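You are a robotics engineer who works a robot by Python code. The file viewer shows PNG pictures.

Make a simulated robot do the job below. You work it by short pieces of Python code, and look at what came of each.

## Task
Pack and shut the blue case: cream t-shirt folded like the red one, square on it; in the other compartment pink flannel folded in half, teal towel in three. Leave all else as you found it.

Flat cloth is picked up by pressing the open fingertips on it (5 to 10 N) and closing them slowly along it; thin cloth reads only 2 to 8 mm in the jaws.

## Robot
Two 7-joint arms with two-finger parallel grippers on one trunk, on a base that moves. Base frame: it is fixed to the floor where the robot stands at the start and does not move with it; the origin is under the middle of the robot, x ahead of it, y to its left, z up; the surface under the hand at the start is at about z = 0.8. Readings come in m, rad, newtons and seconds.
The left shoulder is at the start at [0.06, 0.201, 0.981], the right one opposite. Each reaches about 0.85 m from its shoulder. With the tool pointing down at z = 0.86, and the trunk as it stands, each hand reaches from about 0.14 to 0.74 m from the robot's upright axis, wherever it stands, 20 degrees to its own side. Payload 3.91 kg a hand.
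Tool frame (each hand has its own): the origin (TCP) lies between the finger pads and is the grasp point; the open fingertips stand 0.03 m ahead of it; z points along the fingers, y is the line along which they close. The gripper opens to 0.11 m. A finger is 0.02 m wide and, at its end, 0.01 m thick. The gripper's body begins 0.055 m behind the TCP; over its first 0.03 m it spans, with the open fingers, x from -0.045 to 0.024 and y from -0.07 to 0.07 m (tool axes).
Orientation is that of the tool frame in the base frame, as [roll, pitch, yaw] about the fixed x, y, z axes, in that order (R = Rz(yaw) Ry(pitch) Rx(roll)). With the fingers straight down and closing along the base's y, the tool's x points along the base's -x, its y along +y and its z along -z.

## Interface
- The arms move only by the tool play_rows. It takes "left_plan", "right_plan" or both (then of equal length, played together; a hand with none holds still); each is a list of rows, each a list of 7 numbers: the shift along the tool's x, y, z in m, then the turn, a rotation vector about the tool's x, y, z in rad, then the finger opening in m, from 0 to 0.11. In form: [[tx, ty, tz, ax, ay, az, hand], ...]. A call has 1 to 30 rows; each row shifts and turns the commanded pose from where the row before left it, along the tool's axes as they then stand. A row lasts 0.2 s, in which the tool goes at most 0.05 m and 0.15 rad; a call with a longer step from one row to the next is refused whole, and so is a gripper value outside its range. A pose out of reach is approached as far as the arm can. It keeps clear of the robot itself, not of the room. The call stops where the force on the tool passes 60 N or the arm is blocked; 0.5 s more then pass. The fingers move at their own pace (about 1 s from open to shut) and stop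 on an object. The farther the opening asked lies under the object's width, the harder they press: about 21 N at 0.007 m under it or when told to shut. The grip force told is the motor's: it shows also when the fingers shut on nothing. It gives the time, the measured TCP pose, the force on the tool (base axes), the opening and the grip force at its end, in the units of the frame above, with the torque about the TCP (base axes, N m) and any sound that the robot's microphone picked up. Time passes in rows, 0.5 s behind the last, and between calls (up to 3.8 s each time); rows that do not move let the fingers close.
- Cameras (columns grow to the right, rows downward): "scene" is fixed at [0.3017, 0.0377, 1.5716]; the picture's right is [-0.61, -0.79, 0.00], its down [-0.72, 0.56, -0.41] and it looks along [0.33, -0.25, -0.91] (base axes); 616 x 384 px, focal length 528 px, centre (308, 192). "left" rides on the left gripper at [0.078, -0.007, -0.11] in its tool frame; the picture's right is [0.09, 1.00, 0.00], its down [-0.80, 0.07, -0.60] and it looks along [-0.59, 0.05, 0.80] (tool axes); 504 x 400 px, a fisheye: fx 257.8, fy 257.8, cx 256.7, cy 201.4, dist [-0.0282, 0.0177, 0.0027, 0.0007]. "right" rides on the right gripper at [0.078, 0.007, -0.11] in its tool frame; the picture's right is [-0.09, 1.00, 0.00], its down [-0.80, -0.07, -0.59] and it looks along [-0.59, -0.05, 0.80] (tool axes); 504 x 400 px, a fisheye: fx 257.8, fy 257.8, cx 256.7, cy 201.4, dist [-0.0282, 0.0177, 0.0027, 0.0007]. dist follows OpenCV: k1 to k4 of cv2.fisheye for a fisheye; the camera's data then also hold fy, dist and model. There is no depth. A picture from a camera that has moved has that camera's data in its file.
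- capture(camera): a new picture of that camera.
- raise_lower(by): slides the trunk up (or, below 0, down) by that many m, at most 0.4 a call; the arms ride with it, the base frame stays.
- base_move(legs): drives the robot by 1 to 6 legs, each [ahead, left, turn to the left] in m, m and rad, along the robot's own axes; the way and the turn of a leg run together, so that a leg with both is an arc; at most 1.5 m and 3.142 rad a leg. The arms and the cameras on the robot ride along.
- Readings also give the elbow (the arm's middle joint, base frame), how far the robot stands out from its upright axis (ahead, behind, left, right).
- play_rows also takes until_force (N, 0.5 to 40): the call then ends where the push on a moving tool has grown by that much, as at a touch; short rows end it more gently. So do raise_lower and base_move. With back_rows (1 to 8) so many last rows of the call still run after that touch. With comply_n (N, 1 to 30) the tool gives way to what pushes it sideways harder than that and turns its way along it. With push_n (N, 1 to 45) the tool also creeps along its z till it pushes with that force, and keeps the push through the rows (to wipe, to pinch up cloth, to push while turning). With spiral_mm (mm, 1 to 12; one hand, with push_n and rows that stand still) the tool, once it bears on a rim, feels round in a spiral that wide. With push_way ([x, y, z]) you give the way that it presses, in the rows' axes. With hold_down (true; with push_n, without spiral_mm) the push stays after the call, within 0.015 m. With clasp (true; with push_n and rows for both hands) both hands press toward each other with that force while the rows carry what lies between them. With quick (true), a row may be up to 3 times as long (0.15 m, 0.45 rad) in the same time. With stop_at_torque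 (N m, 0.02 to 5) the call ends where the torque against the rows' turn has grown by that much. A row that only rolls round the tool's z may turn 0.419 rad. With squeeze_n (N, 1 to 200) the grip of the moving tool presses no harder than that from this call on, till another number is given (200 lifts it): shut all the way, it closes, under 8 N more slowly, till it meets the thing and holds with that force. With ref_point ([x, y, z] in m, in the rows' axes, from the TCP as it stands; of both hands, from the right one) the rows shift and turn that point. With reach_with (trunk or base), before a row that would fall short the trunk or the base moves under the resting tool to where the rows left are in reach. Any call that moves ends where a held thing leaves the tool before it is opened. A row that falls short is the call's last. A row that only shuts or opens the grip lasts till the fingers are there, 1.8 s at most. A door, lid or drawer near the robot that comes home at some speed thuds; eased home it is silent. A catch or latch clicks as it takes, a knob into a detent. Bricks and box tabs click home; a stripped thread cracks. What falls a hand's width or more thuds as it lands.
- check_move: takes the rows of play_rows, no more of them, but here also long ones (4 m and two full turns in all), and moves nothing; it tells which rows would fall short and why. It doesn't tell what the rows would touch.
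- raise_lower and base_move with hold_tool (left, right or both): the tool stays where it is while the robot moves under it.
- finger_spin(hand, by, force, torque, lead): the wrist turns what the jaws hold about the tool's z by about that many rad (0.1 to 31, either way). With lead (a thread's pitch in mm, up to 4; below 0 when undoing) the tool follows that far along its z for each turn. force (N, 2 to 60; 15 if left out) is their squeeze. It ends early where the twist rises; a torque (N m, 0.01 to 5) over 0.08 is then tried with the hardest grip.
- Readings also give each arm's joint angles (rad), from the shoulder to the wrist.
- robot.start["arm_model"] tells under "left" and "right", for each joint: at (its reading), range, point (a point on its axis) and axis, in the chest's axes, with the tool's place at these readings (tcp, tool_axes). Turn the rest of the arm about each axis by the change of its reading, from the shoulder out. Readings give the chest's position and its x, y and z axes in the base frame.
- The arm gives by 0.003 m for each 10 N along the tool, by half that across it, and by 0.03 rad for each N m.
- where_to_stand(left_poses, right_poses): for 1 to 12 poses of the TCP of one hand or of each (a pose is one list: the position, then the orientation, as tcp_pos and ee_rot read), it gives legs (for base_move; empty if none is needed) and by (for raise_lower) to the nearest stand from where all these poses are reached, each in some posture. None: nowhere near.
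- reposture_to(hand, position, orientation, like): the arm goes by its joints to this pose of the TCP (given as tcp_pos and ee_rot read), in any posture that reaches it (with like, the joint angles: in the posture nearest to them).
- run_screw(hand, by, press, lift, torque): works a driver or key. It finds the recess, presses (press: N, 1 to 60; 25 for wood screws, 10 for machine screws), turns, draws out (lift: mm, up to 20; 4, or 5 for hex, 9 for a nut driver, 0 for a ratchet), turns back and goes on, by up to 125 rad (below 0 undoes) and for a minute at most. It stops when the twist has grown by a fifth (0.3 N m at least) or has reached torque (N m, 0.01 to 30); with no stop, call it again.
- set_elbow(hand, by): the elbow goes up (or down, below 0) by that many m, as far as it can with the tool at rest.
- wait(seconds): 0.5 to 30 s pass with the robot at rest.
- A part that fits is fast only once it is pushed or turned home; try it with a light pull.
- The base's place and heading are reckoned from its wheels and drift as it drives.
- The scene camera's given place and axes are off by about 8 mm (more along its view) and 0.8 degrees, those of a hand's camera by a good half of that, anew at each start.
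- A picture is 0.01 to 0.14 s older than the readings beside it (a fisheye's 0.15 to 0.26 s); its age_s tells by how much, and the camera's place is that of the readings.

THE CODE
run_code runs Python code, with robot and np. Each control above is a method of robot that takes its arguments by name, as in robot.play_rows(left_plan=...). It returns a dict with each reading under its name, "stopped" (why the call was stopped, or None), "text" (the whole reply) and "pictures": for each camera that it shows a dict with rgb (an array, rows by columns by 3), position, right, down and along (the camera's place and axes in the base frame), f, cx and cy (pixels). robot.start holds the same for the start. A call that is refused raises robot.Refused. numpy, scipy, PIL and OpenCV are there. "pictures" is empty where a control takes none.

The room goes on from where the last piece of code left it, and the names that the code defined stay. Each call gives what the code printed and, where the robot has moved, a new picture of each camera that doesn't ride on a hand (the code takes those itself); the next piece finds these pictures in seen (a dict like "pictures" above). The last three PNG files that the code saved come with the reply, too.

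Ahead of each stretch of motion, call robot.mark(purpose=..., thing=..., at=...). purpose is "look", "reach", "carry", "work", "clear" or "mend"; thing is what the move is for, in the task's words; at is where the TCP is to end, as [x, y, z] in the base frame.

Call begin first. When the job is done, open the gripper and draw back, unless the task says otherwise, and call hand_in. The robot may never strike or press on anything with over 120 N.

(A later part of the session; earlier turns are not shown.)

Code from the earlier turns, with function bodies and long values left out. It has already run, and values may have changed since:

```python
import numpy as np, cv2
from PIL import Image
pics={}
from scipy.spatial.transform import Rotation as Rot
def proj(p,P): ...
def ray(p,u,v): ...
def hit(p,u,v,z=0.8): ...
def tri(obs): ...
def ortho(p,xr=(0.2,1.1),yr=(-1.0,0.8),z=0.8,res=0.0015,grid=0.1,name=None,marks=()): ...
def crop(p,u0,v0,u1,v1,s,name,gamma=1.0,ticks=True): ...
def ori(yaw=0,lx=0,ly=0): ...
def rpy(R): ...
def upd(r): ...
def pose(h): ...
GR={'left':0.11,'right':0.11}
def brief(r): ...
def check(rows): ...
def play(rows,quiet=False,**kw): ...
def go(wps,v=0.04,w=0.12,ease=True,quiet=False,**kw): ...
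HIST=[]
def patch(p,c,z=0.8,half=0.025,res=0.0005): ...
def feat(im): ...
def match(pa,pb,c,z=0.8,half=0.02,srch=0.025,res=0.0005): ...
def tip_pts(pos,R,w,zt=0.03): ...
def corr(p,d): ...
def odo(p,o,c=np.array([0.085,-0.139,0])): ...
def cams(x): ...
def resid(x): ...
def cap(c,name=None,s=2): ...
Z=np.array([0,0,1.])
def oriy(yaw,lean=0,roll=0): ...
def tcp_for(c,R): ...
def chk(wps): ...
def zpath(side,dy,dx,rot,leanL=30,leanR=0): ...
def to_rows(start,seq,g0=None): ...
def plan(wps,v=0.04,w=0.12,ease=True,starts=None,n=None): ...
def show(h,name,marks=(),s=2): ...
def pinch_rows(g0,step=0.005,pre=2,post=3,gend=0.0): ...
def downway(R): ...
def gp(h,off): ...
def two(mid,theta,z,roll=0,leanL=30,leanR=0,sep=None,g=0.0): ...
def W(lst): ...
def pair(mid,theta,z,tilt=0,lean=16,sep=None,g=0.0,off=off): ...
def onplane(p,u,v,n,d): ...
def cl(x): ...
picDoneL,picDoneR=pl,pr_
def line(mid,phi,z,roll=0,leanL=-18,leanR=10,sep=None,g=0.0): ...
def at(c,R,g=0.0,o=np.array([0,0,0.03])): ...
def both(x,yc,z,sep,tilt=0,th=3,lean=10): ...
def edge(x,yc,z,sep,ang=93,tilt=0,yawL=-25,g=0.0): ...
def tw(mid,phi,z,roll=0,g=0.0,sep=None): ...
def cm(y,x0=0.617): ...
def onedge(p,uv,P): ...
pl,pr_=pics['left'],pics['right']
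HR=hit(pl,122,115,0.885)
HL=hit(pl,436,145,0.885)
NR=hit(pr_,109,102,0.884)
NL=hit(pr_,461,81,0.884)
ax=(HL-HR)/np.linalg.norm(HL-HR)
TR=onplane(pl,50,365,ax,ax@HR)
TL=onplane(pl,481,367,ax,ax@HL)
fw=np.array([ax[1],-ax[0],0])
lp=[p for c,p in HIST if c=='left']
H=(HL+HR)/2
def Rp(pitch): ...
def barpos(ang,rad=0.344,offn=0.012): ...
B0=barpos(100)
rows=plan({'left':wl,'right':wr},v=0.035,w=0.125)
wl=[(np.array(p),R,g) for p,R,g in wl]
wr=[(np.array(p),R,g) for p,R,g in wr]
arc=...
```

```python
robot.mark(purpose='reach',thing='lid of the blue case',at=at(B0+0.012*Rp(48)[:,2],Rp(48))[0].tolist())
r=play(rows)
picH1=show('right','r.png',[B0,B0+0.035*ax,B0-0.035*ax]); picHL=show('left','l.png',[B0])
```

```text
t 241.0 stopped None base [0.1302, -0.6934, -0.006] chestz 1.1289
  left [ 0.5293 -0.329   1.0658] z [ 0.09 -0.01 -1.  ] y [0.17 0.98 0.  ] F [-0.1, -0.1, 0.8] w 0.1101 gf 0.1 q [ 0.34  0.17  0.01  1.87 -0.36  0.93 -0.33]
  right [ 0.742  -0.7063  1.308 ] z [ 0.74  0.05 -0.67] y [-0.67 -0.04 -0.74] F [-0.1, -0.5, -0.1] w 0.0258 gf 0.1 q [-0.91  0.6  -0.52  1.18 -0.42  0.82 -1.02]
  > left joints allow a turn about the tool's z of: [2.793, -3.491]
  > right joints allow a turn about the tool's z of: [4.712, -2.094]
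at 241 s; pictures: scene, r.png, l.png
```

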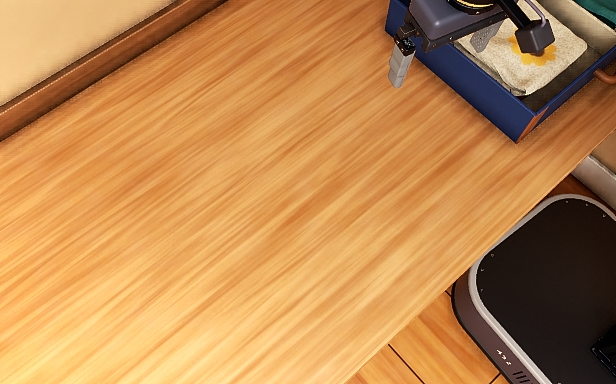

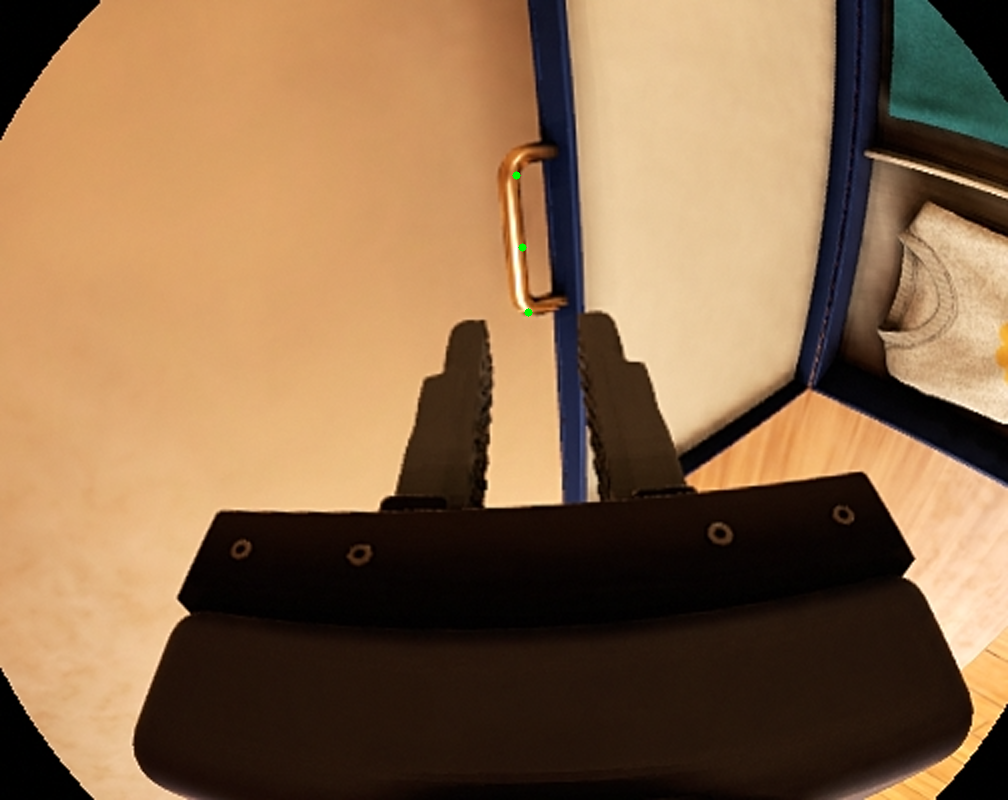

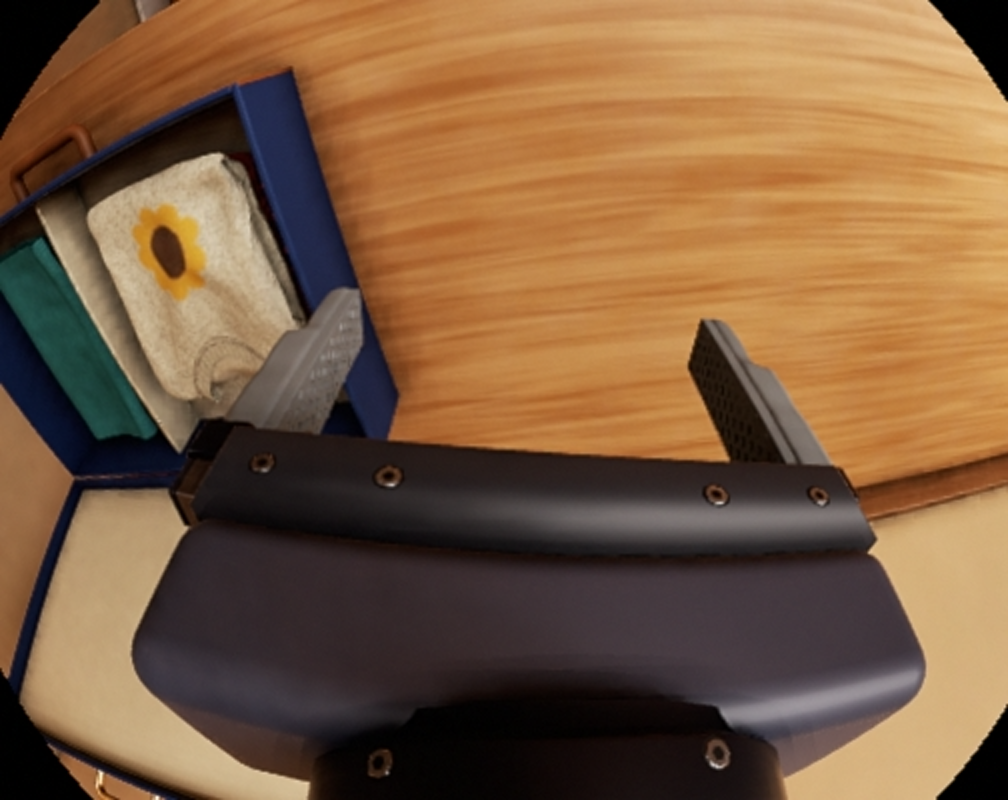

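```python
crop(picH1,225,55,315,175,8,'a.png',0.8)
crop(picHL,20,365,110,400,12,'b.png',0.8)
# front wall edges of the lid in the right picture, on the plane of the lid's front wall
def lidc(P,ang=100.3):
    a=np.radians(ang); e=-fw*np.cos(a)+Z*np.sin(a); n=fw*np.sin(a)+Z*np.cos(a); d=P-H; return np.round([d@e,d@n,d@ax],4)
a=np.radians(100.3); e=-fw*np.cos(a)+Z*np.sin(a); n=fw*np.sin(a)+Z*np.cos(a)
for nm,uv in dict(outer=(274,110),inner=(289,110),foot1=(276,76),foot2=(281,151)).items(): print(nm,lidc(onplane(picH1,*uv,e,e@H+0.316)))
for offn in (0.010,0.013,0.016):
    print(offn,[lidc(onplane(picH1,*uv,n,n@H+offn)) for uv in [(254,90),(256,115),(259,145)]],[lidc(onplane(picHL,*uv,n,n@H+offn)) for uv in [(50,388),(50,396)]])
```

```text
outer [ 0.316   0.0283 -0.0031]
inner [ 0.316   0.0027 -0.0086]
foot1 [ 0.316   0.0204 -0.0406]
foot2 [0.316  0.0199 0.042 ]
0.01 [array([ 0.3481,  0.01  , -0.0332]), array([ 0.3486,  0.01  , -0.0093]), array([0.3485, 0.01  , 0.0215])] [array([ 0.3206,  0.01  , -0.0364]), array([ 0.3357,  0.01  , -0.0336])]
0.013 [array([ 0.3463,  0.013 , -0.0325]), array([ 0.3469,  0.013 , -0.0082]), array([0.3468, 0.013 , 0.023 ])] [array([ 0.3214,  0.013 , -0.0401]), array([ 0.3366,  0.013 , -0.0372])]
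0.016 [array([ 0.3446,  0.016 , -0.0318]), array([ 0.3451,  0.016 , -0.0071]), array([0.3451, 0.016 , 0.0246])] [array([ 0.3222,  0.016 , -0.0437]), array([ 0.3375,  0.016 , -0.0409])]
at 241 s; pictures: a.png, b.png
```

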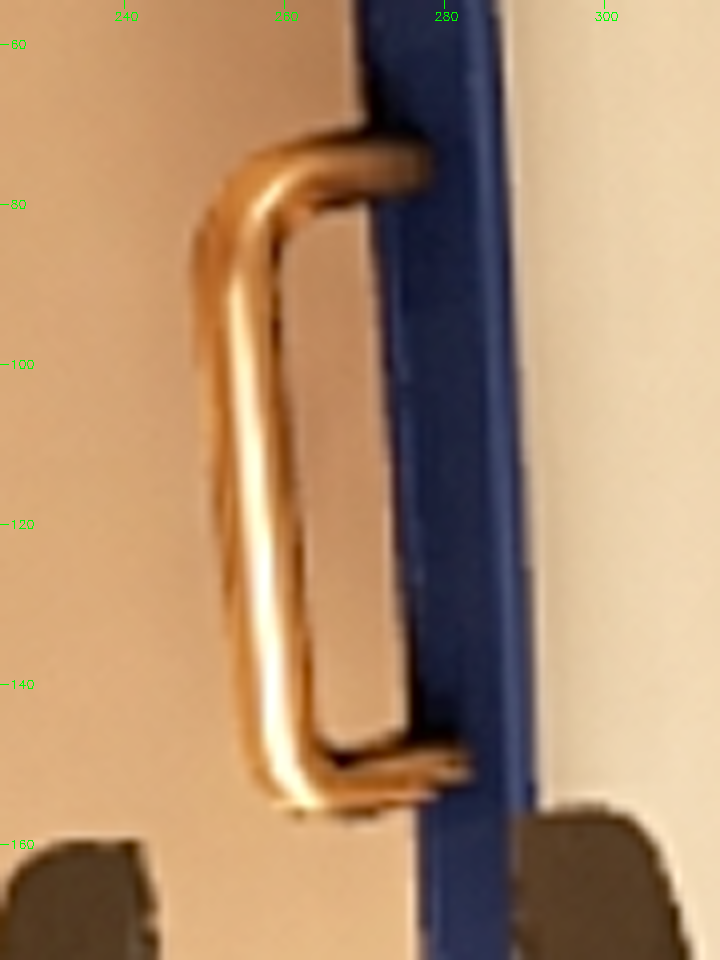

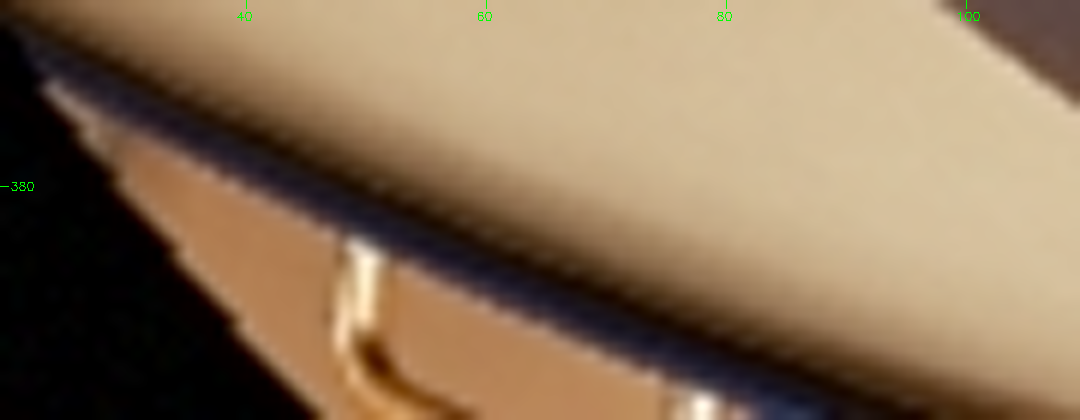

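```python
B1=barpos(100.3,0.342,0.021); R1=Rp(46); print(B1)
robot.mark(purpose='reach',thing='lid of the blue case',at=at(B1+0.012*R1[:,2],R1)[0].tolist())
r=go({'right':[at(B1-0.02*R1[:,2],R1,0.022)]},v=0.02)
picH2=show('right','r.png',[B1,B1+0.035*ax,B1-0.035*ax])
crop(picH2,215,60,325,215,6,'a.png',0.8)
```

```text
[ 0.84845487 -0.69725168  1.21773384]
t 242.7 stopped None base [0.1302, -0.6934, -0.006] chestz 1.1289
  left [ 0.5292 -0.3288  1.0659] z [ 0.09 -0.01 -1.  ] y [0.17 0.98 0.  ] F [-0.4, -1.1, 0.1] w 0.1101 gf 0.0 q [ 0.34  0.17  0.01  1.87 -0.36  0.93 -0.33]
  right [ 0.8134 -0.6982  1.2516] z [ 0.72  0.05 -0.69] y [-0.69 -0.05 -0.72] F [0.2, -0.3, -0.4] w 0.0218 gf 0.3 q [-0.72  0.81 -0.43  0.98 -0.34  0.79 -1.11]
  > right joints allow a turn about the tool's z of: [4.712, -2.094]
at 243 s; pictures: scene, r.png, a.png
```

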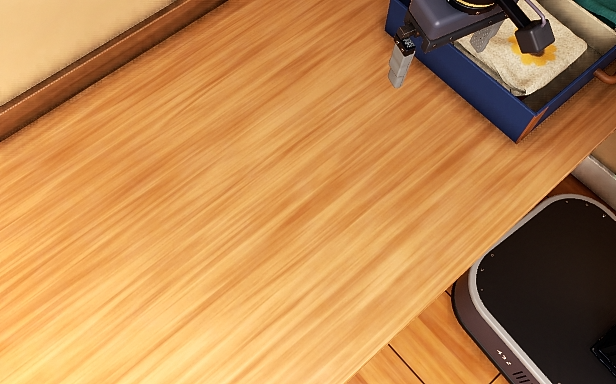

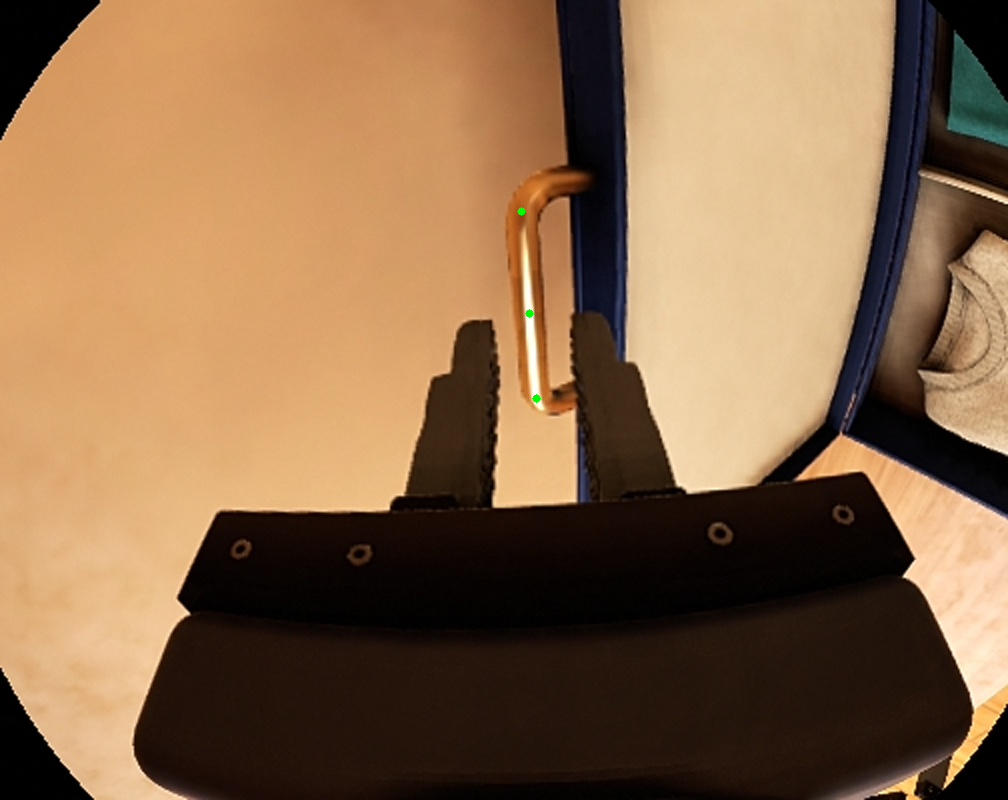

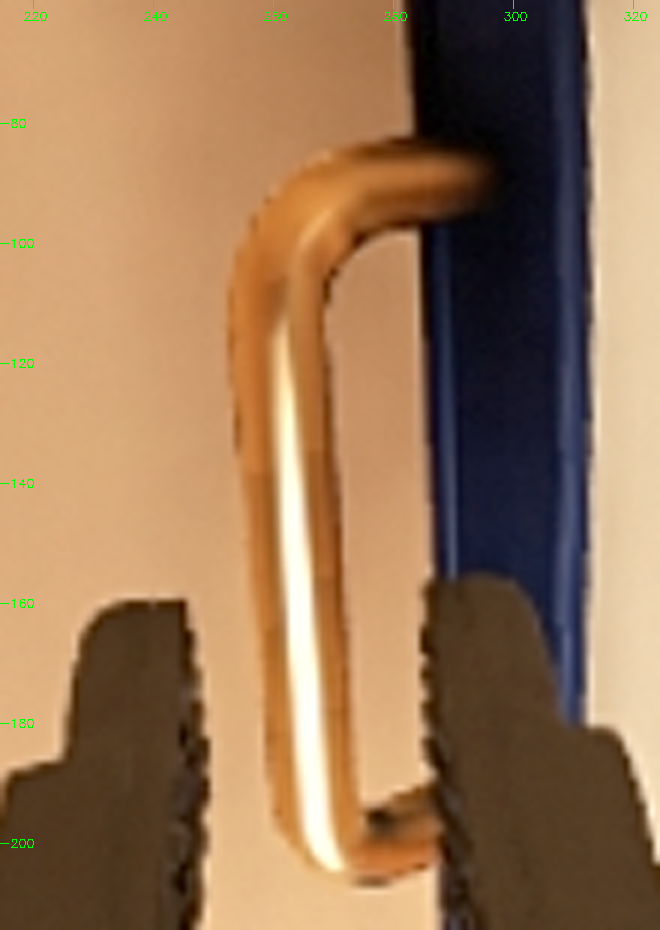

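```python
print(pose('right'),GR)
print(B1,R1,H,ax,fw)
```

```text
(array([ 0.8134, -0.6982,  1.2516]), array([[ 0.06674667, -0.69329498,  0.71755624],
       [-0.99776995, -0.04637856,  0.04800153],
       [ 0.        , -0.71916   , -0.69484451]])) {'left': 0.11, 'right': 0.022}
[ 0.84845487 -0.69725168  1.21773384] [[ 6.69984464e-02 -6.93097529e-01  7.17723501e-01]
 [-9.97753080e-01 -4.65410316e-02  4.81946491e-02]
 [ 1.66021031e-16 -7.19339800e-01 -6.94658370e-01]] [ 0.76682675 -0.70273296  0.885     ] [-0.06699845  0.99775308  0.        ] [0.99775308 0.06699845 0.        ]
at 243 s; pictures: none, as the robot has not moved
```

```python
p=show('right','r.png',[B1,B1+ax*0.041,B1-ax*0.041]); p=show('left','l.png',[B1,H]); 
s=cap('scene'); Image.fromarray(cv2.resize(s['rgb'],None,fx=2,fy=2,interpolation=cv2.INTER_CUBIC)).save('s.png')
for a in [100.3,80,60,40,20,0]: print(a,barpos(a,0.342,0.021).round(4))
```

```text
100.3 [ 0.8485 -0.6973  1.2177]
80 [ 0.7282 -0.7053  1.2255]
60 [ 0.6144 -0.713   1.1917]
40 [ 0.5189 -0.7194  1.1209]
20 [ 0.4533 -0.7238  1.0217]
0 [ 0.4256 -0.7256  0.906 ]
at 243 s; pictures: r.png, l.png, s.png
```

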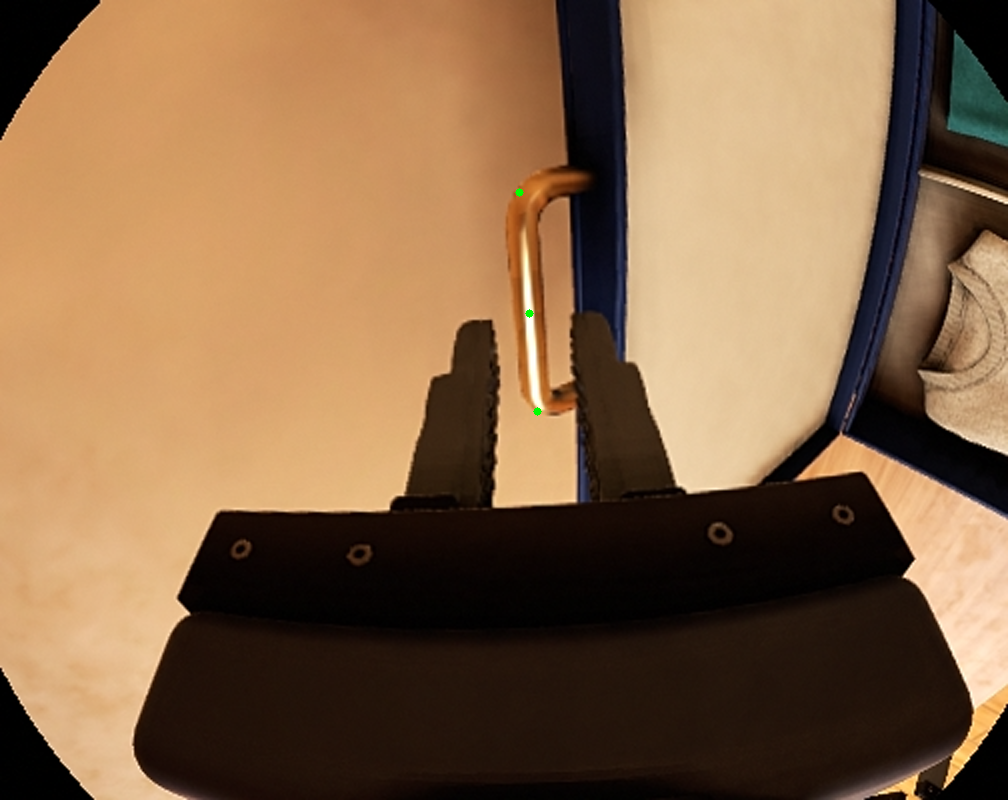

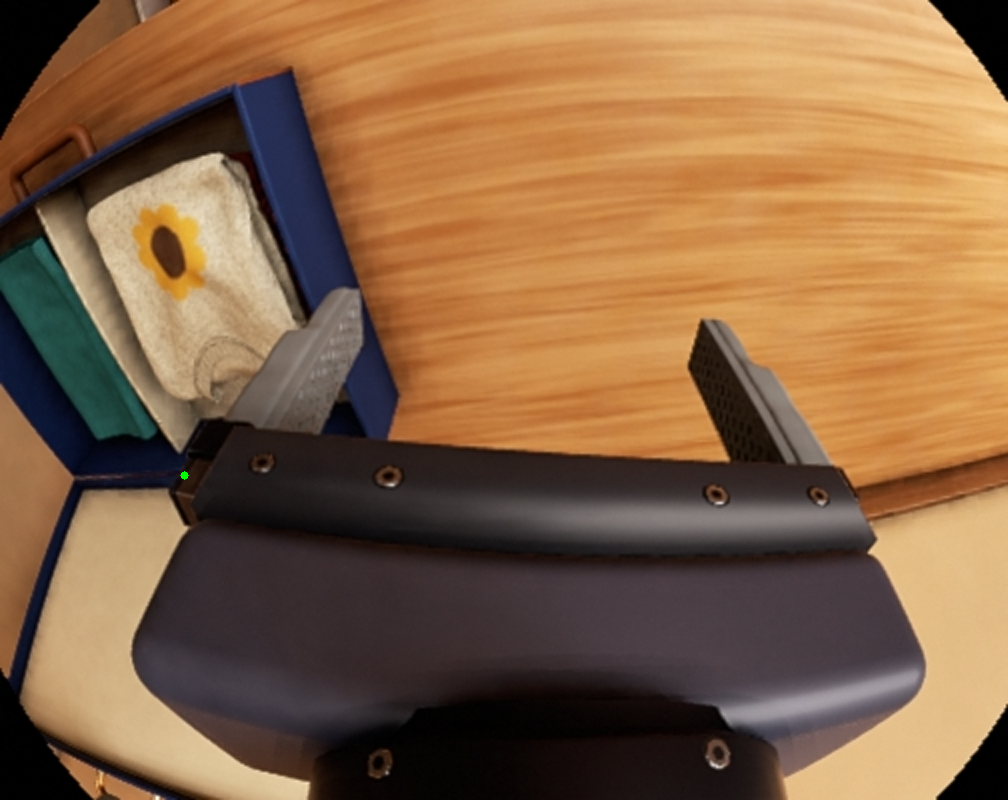

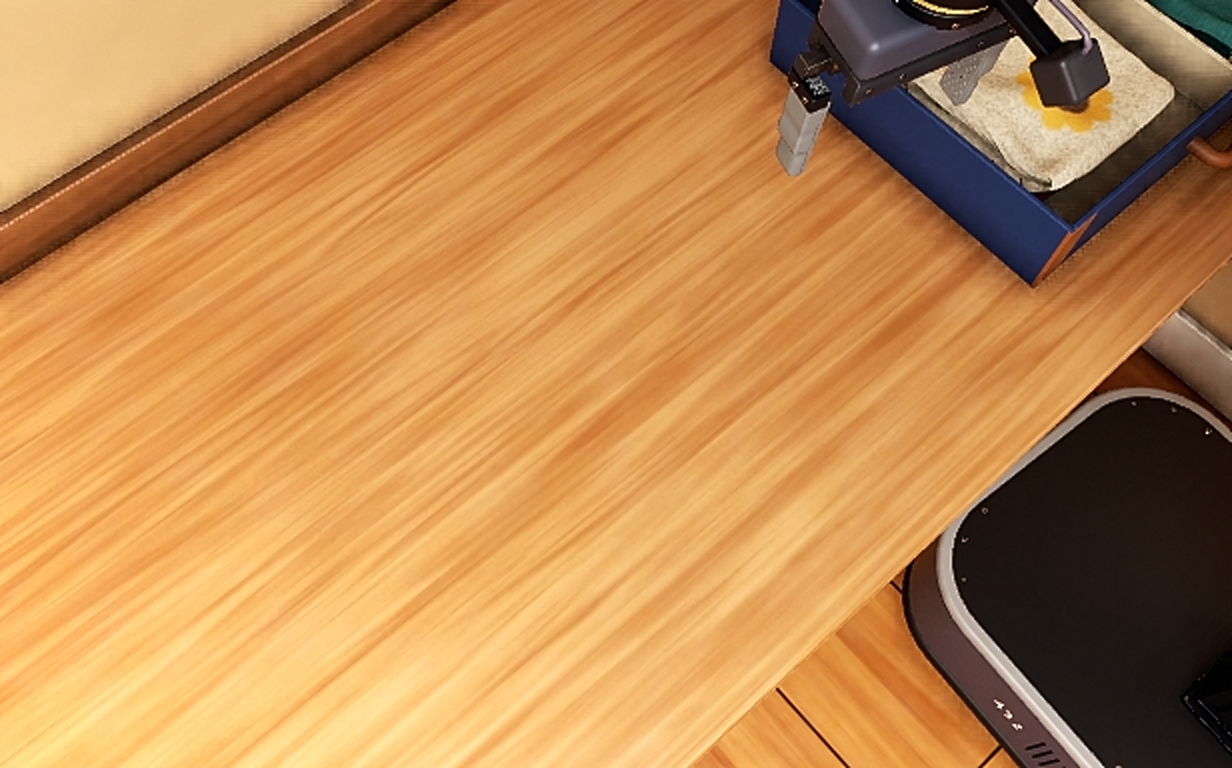

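```python
tg=at(B1+0.012*R1[:,2],R1,0.020)
robot.mark(purpose='reach',thing='lid of the blue case',at=[float(x) for x in tg[0]])
rows=plan({'right':[tg]},v=0.012)
rows['right']+= [[0,0,0,0,0,0,0.0]]
r=play(rows)
p=show('right','r.png',[B1,B1+ax*0.041,B1-ax*0.041])
```

```text
t 244.4 stopped None base [0.1302, -0.6934, -0.006] chestz 1.1289
  left [ 0.5292 -0.3289  1.0659] z [ 0.09 -0.01 -1.  ] y [0.17 0.98 0.  ] F [-0.3, 0.9, -0.3] w 0.1101 gf 0.0 q [ 0.34  0.17  0.01  1.87 -0.36  0.93 -0.33]
  right [ 0.8347 -0.6963  1.2308] z [ 0.72  0.05 -0.69] y [-0.69 -0.04 -0.72] F [-3.6, -0.3, 2.0] w 0.0099 gf 20.8 q [-0.67  0.88 -0.41  0.91 -0.33  0.77 -1.12]
  > right joints allow a turn about the tool's z of: [4.712, -2.094]
at 244 s; pictures: scene, r.png
```

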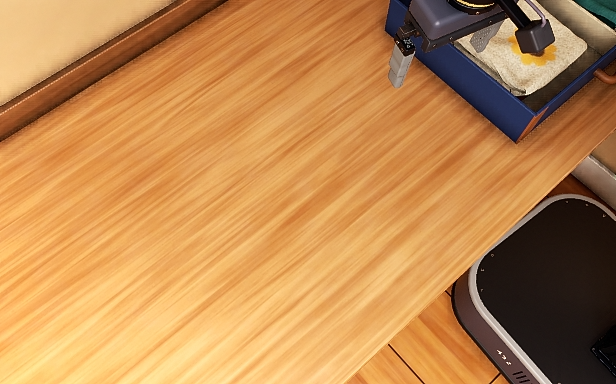

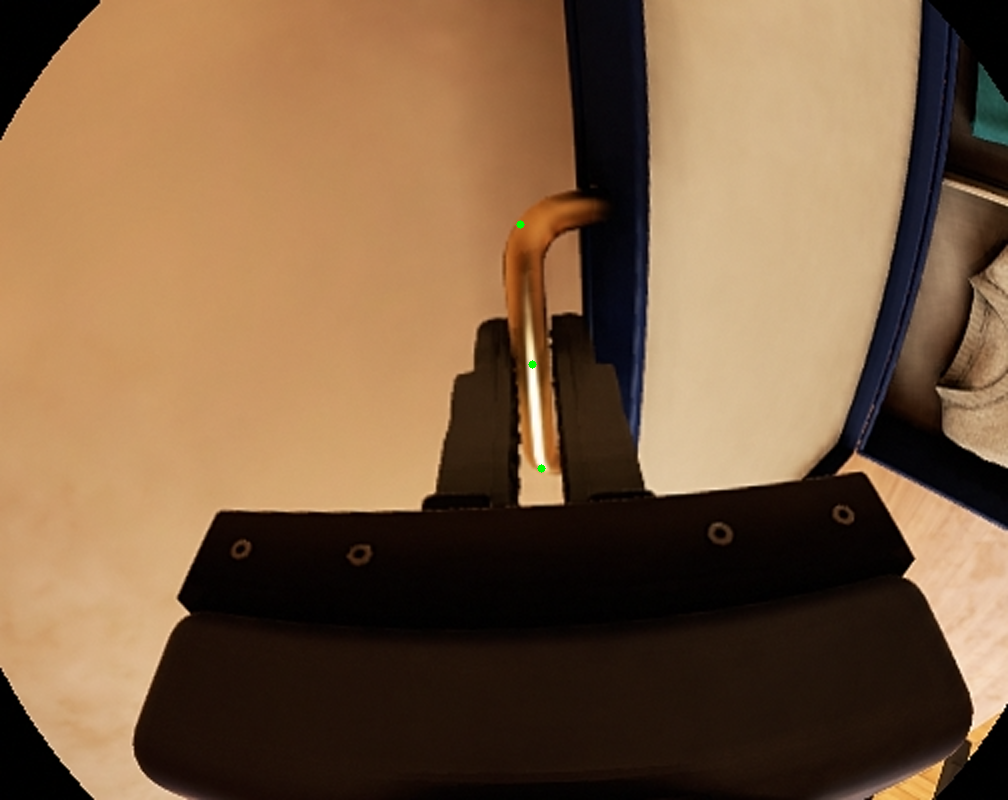

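```python
def pit(a): return float(np.interp(a,[0,20,40,60,80,100.3],[30,36,40,46,47,46]))
def arc(a,rad=0.342,off=0.021):
    R=Rp(pit(a)); return at(barpos(a,rad,off)+0.012*R[:,2],R,0.0)
wps=[arc(a) for a in np.arange(96,54,-4.0)]
robot.mark(purpose='work',thing='lid of the blue case',at=[float(x) for x in wps[-1][0]])
r=go({'right':wps},v=0.025)
p=show('right','r.png',[barpos(56,0.342,0.021),barpos(56,0.342,0.021)+ax*0.041,barpos(56,0.342,0.021)-ax*0.041,H]); p=show('left','l.png',[H])
print(wps[-1][0])
```

```text
t 247.5 stopped None base [0.1302, -0.6934, -0.006] chestz 1.1294
  left [ 0.5295 -0.3292  1.0659] z [ 0.09 -0.02 -1.  ] y [ 0.17  0.98 -0.  ] F [0.4, -0.2, 0.1] w 0.1101 gf 0.0 q [ 0.34  0.18  0.01  1.87 -0.36  0.93 -0.33]
  right [ 0.5807 -0.7197  1.191 ] z [ 0.71  0.05 -0.7 ] y [-0.7  -0.04 -0.71] F [1.3, 3.6, -1.6] w 0.0099 gf 21.1 q [-1.45  0.36 -0.84  1.96 -0.8   0.57 -0.46]
  > right joints allow a turn about the tool's z of: [2.967, -2.618]
[ 0.58072824 -0.71522935  1.19304617]
at 247 s; pictures: scene, r.png, l.png
```

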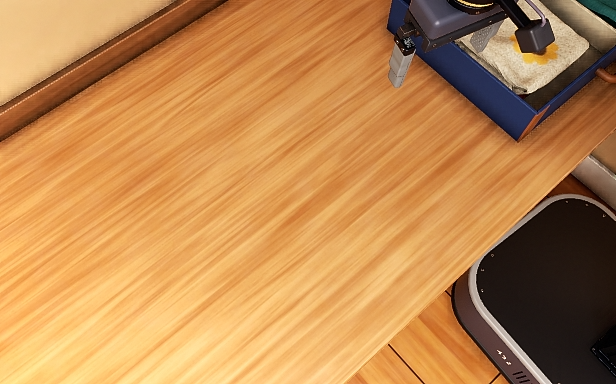

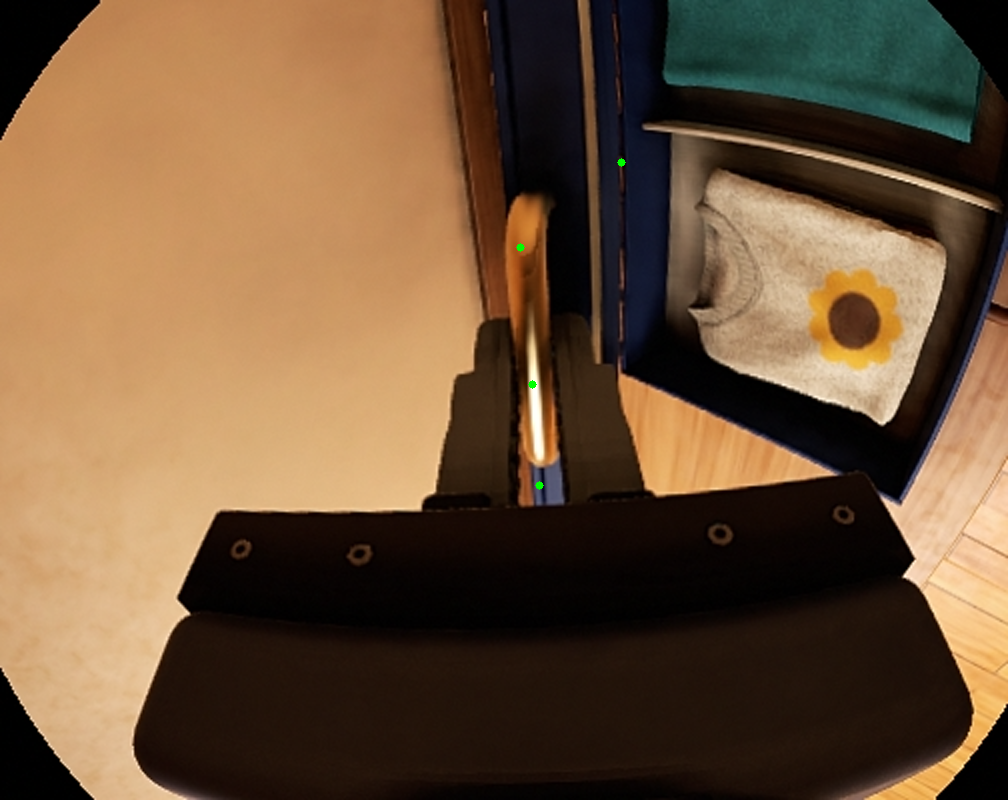

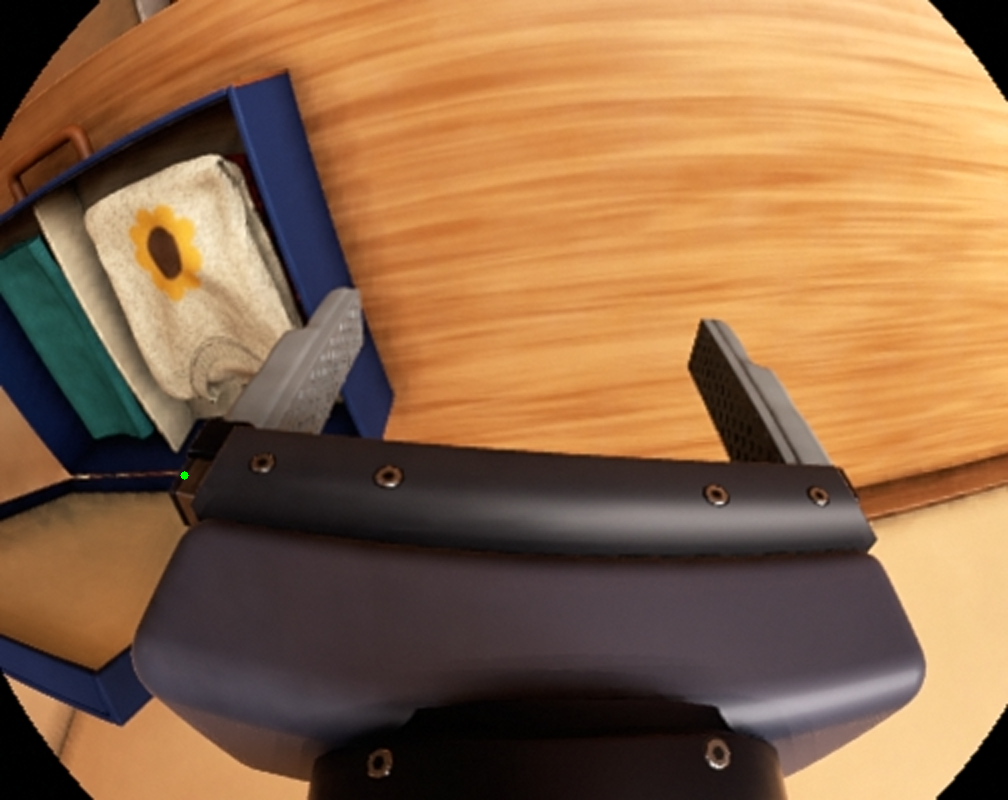

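```python
print(pose('right'))
print(r['text'])
sh=np.array([0,-0.004,0])
wps=[(w[0]+sh,w[1],w[2]) for w in [arc(a) for a in np.arange(52,3,-4.0)]]
rows=plan({'right':wps},v=0.025)
print(len(rows['right'])); print(robot.check_move(right_plan=rows['right'])['text'])
am=robot.start['arm_model']['right']; print(am if not isinstance(am,dict) else {k:(v if k not in('joints',) else [j['range'] for j in v]) for k,v in am.items()})
```

```text
(array([ 0.5807, -0.7197,  1.191 ]), array([[ 0.06275494, -0.70283586,  0.70857856],
       [-0.99802696, -0.04277068,  0.04596576],
       [-0.002     , -0.71006508, -0.70413321]]))
time_s: 247.5
left_tcp_pos: [0.5295, -0.3292, 1.0659]
left_ee_rot: [-3.141, 0.09, 2.968]
left_force: [0.4, -0.2, 0.1]
left_ft_torque: [0.0, -0.01, -0.02]
left_grip_width: 0.1101
left_grasp_force: 0.0
left_joint angles: [0.34, 0.175, 0.007, 1.868, -0.358, 0.932, -0.33]
left_elbow: [0.2493, -0.3627, 1.4332]
right_tcp_pos: [0.5807, -0.7197, 1.191]
right_ee_rot: [-2.352, 0.002, -1.508]
right_force: [1.3, 3.6, -1.6]
right_ft_torque: [0.34, -0.03, -0.04]
right_grip_width: 0.0099
right_grasp_force: 21.1
right_joint angles: [-1.452, 0.358, -0.836, 1.965, -0.796, 0.572, -0.464]
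right_elbow: [0.2035, -0.8967, 1.4677]
right joints allow a turn about the tool's z of: [2.967, -2.618]
trunk travel left (down, up): [-0.573, 0.017]
robot x, y, heading: [0.1302, -0.6934, -0.006]
stands out: [0.482, 0.287, 0.441, 0.287]
chest position: [0.1326, -0.6966, 1.1294]
chest axes: [[1.0, -0.0027, -0.0012], [0.0027, 1.0, -0.0011], [0.0012, 0.0011, 1.0]]
15
every row is in reach
{'at': [0.04852, -0.04067, 0.12305, 1.82666, -0.34959, 1.39295, 0.14312], 'range': [[-2.25147, 2.25147], [-1.46608, 2.05949], [-2.56563, 2.56563], [0.03491, 2.6529], [-2.86234, 2.86234], [-2.00713, 2.00713], [-3.00197, 3.00197]], 'point': [[0.0586, -0.1457, -0.1508], [0.0584, -0.2008, 0.0004], [0.0541, -0.2353, 0.0957], [0.0441, -0.3158, 0.318], [0.1414, -0.3018, 0.3005], [0.3482, -0.272, 0.2635], [0.3483, -0.272, 0.1935]], 'axis': [[0.0016, 0.3424, -0.9396], [0.0479, 0.9385, 0.342], [-0.0422, -0.3402, 0.9394], [-0.075, 0.9387, 0.3366], [0.9746, 0.1405, -0.1747], [-0.1429, 0.9897, -0.0008], [0.0023, -0.0004, -1.0]], 'slides': [False, False, False, False, False, False, False], 'tcp': [0.3486, -0.2721, 0.0585], 'tool_axes': [[-1.0, -0.0002, -0.0023], [-0.0002, 1.0, -0.0004], [0.0023, -0.0004, -1.0]]}
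at 247 s; pictures: scene
```

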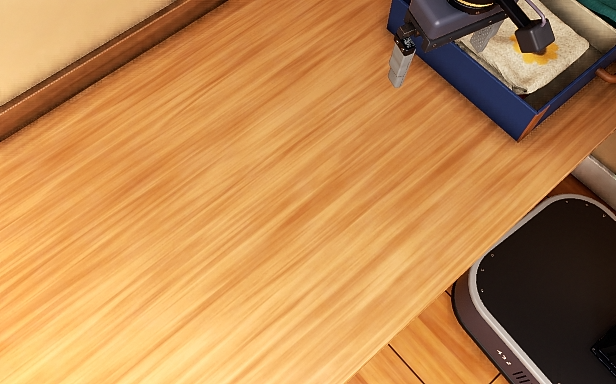

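```python
sh=np.array([0,-0.002,0])
wps=[(w[0]+sh,w[1],w[2]) for w in [arc(a) for a in np.arange(52,3,-4.0)]]
robot.mark(purpose='work',thing='lid of the blue case',at=[float(x) for x in arc(0)[0]+sh])
r=go({'right':wps},v=0.022)
print(wps[-1][0], r['right_ft_torque'])
p=show('right','r.png',[barpos(4,0.342,0.021)+sh,H]); p=show('left','l.png',[H])
```

```text
t 251.6 stopped None base [0.1302, -0.6934, -0.004] chestz 1.1299
  left [ 0.5296 -0.3292  1.0659] z [ 0.09 -0.01 -1.  ] y [0.17 0.98 0.  ] F [0.8, 0.1, -0.1] w 0.1101 gf 0.0 q [ 0.34  0.17  0.01  1.87 -0.36  0.93 -0.33]
  right [ 0.4177 -0.7284  0.9472] z [ 0.51  0.03 -0.86] y [-0.86 -0.07 -0.51] F [1.2, 3.2, -1.0] w 0.0102 gf 21.0 q [-1.27  0.8  -0.39  2.52 -2.1   0.39  1.37]
  > right joints allow a turn about the tool's z of: [1.92, -1.745]
[ 0.41858448 -0.72811719  0.94520212] [0.18, -0.02, 0.01]
at 252 s; pictures: scene, r.png, l.png
```

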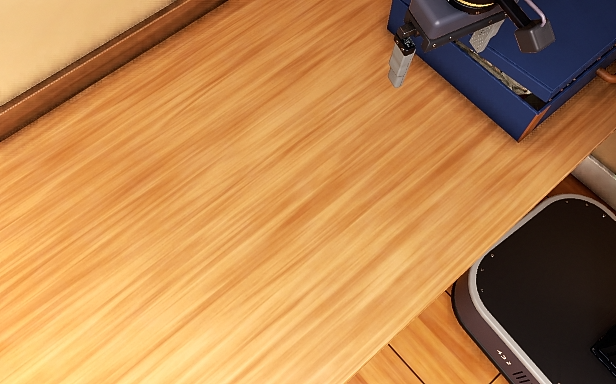

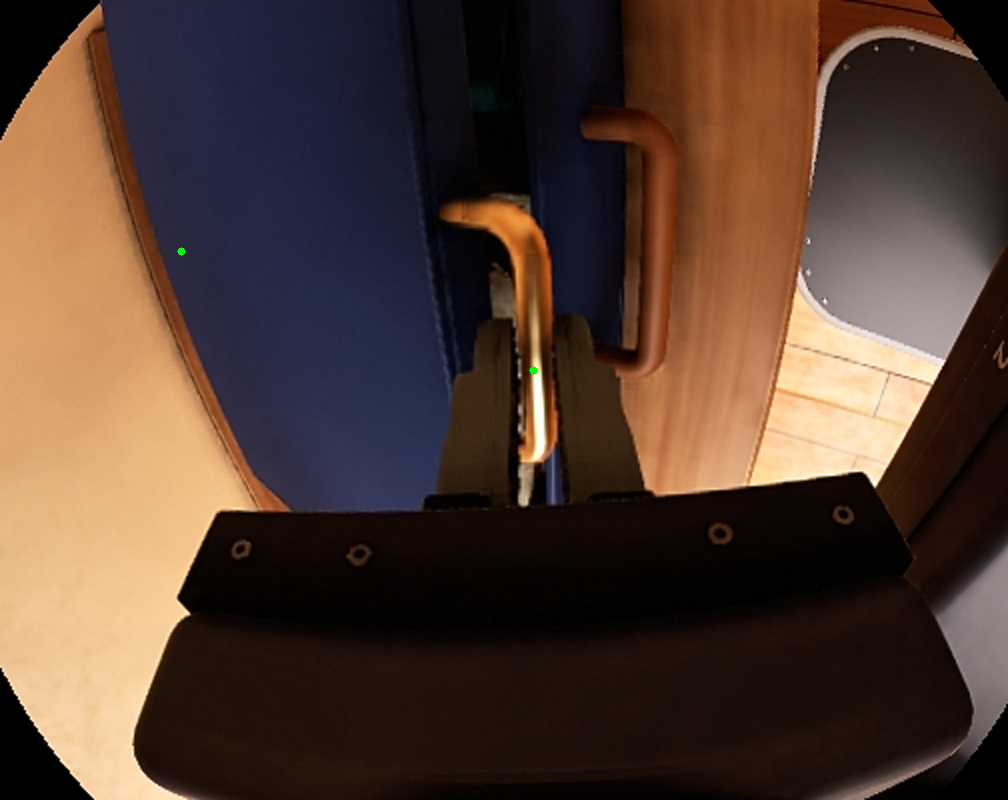

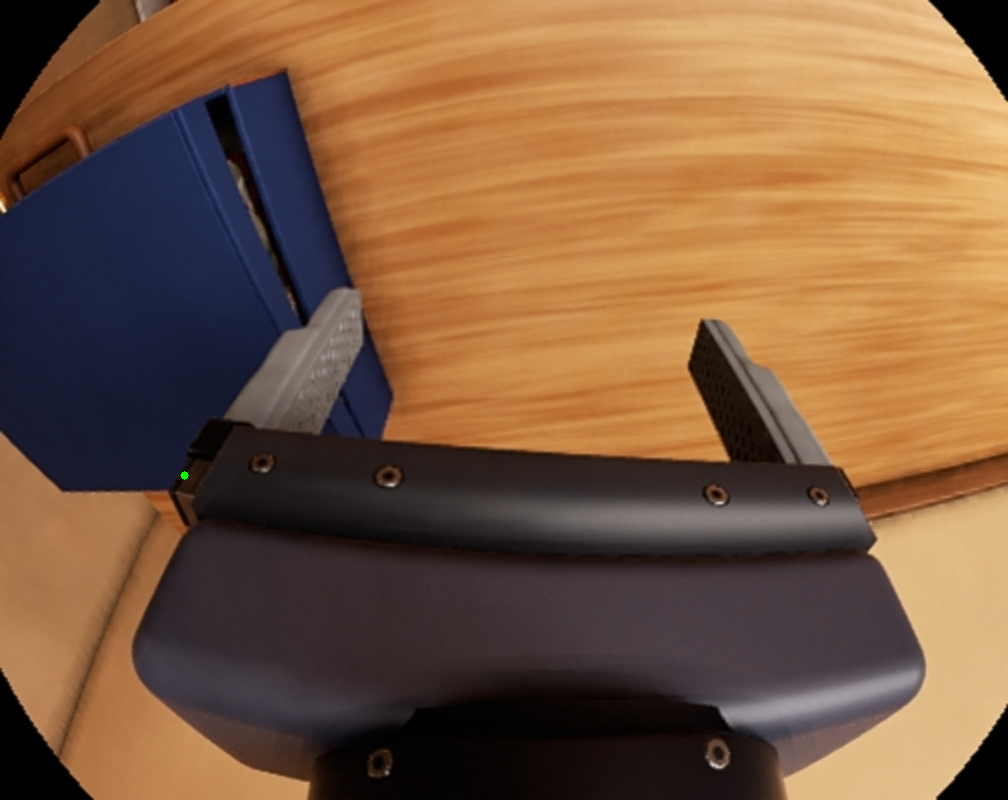

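```python
p0,R0=pose('right')
d=np.array([0.0005,0.001,-0.036])
robot.mark(purpose='work',thing='lid of the blue case',at=[float(x) for x in arc(0)[0]+sh])
n=12
rows={'right':[list(R0.T@d/n)+[0,0,0,0.0] for _ in range(n)]}
r=play(rows,until_force=8)
print(r['right_ft_torque'])
p=show('right','r.png'); p=show('left','l.png')
```

```text
t 254.7 stopped stopped in row 12 (right hand): the force on the tool changed by as much as was asked; the commanded pose now lies on the row's line, as far along as the tool got base [0.1302, -0.6934, -0.004] chestz 1.1296
  left [ 0.5294 -0.3291  1.0659] z [ 0.09 -0.02 -1.  ] y [ 0.17  0.98 -0.  ] F [-0.2, -0.2, 0.2] w 0.1101 gf 0.0 q [ 0.34  0.18  0.01  1.87 -0.36  0.93 -0.33]
  right [ 0.4157 -0.7302  0.915 ] z [ 0.5   0.03 -0.86] y [-0.86 -0.07 -0.5 ] F [-3.1, 2.8, -0.8] w 0.0096 gf 20.7 q [-1.13  0.93 -0.27  2.51 -2.27  0.52  1.55]
  > right joints allow a turn about the tool's z of: [0.873, -4.014]
  > stopped in row 12 (right hand): the force on the tool changed by as much as was asked; the commanded pose now lies on the row's line, as far along as the tool got
[0.02, -0.02, -0.07]
at 255 s; pictures: scene, r.png, l.png
```

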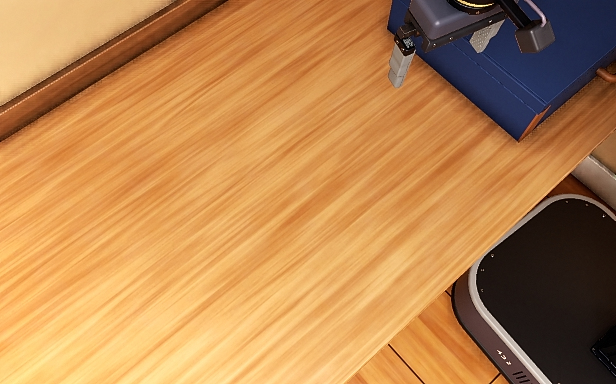

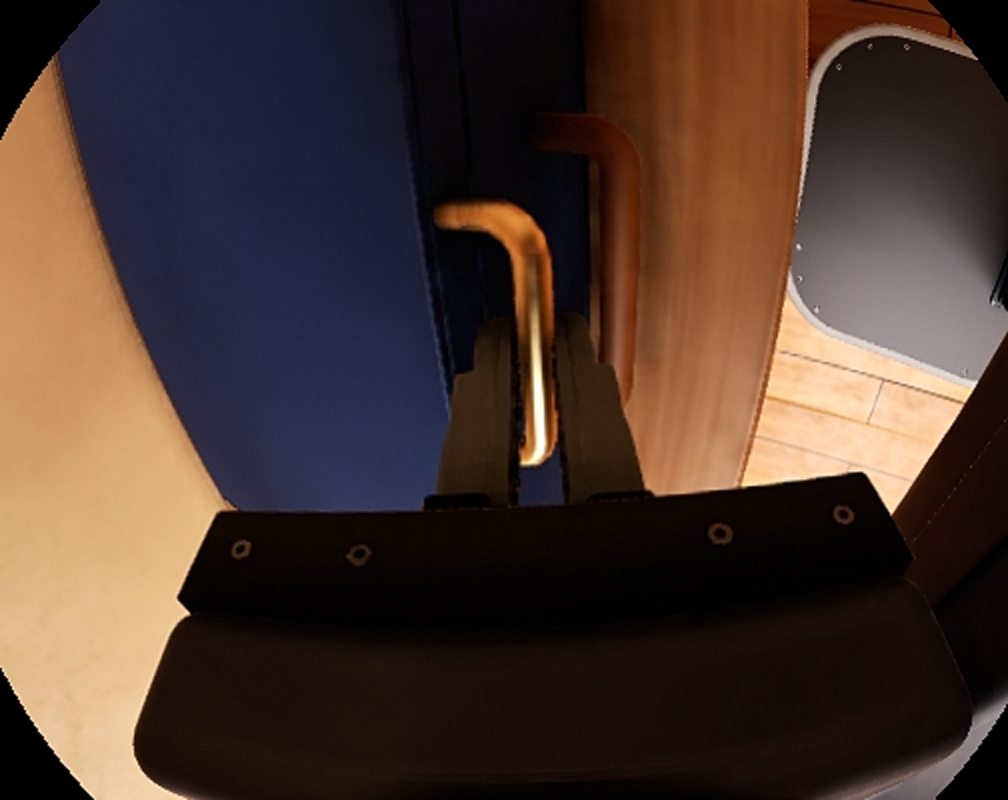

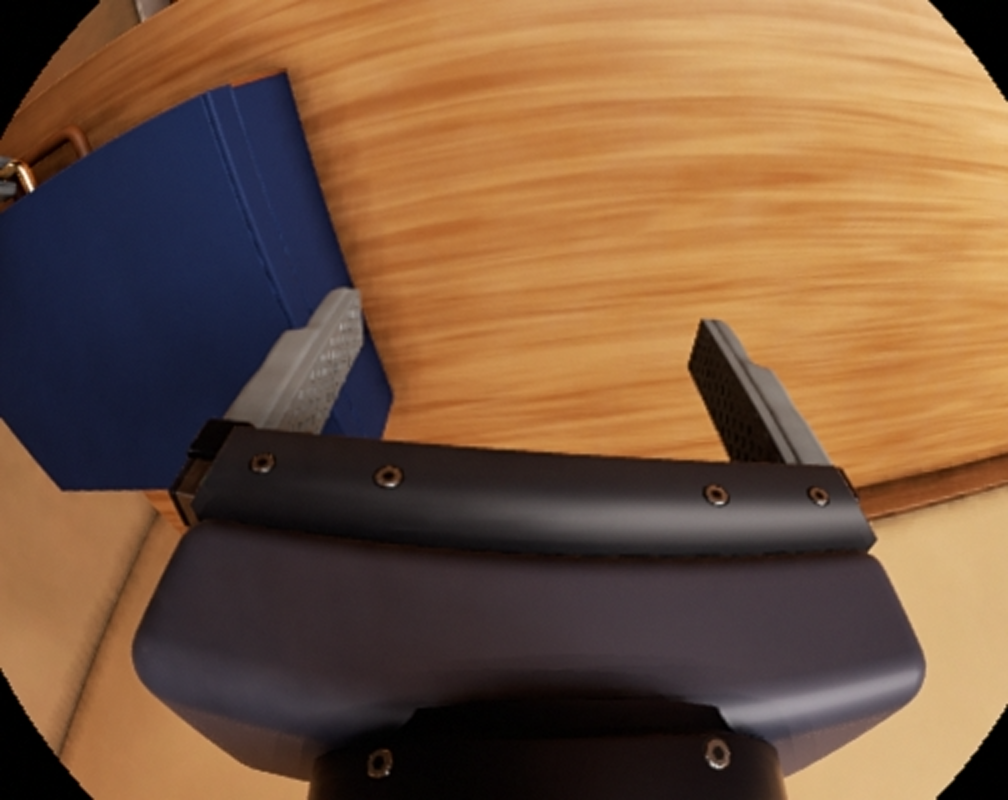

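```python
p0,R0=pose('right')
w=[(p0-0.035*R0[:,2],R0,0.02),(p0-0.045*R0[:,2]+np.array([0,0,0.05]),R0,0.05),(p0-0.045*R0[:,2]+np.array([0.02,0,0.15]),R0,0.11)]
g0=GR['right']; GR['right']=0.02
rows=plan({'right':w},v=0.025)
GR['right']=g0
rows['right']=[[0,0,0,0,0,0,0.02]]+rows['right']
c=robot.check_move(right_plan=rows['right'])['text']; print(c)
if 'every row is in reach' in c:
    robot.mark(purpose='clear',thing='lid of the blue case',at=[float(x) for x in w[-1][0]])
    r=play(rows)
    p=show('right','r.png'); p=show('left','l.png')
    s=cap('scene'); crop(s,370,0,616,170,4,'s.png',0.7)
```

```text
every row is in reach
t 258.0 stopped None base [0.1302, -0.6934, -0.006] chestz 1.1282
  left [ 0.5302 -0.3297  1.0664] z [ 0.09 -0.01 -1.  ] y [0.17 0.98 0.  ] F [0.1, 0.0, 0.3] w 0.1101 gf 0.1 q [ 0.34  0.18  0.01  1.87 -0.36  0.93 -0.33]
  right [ 0.4119 -0.7345  1.1025] z [ 0.51  0.03 -0.86] y [-0.86 -0.07 -0.51] F [-0.1, 0.2, 0.4] w 0.1094 gf 0.1 q [-1.44  0.13 -0.43  2.37 -0.83  0.79 -0.09]
  > right joints allow a turn about the tool's z of: [3.142, -2.967]
at 258 s; pictures: scene, r.png, l.png, s.png
```

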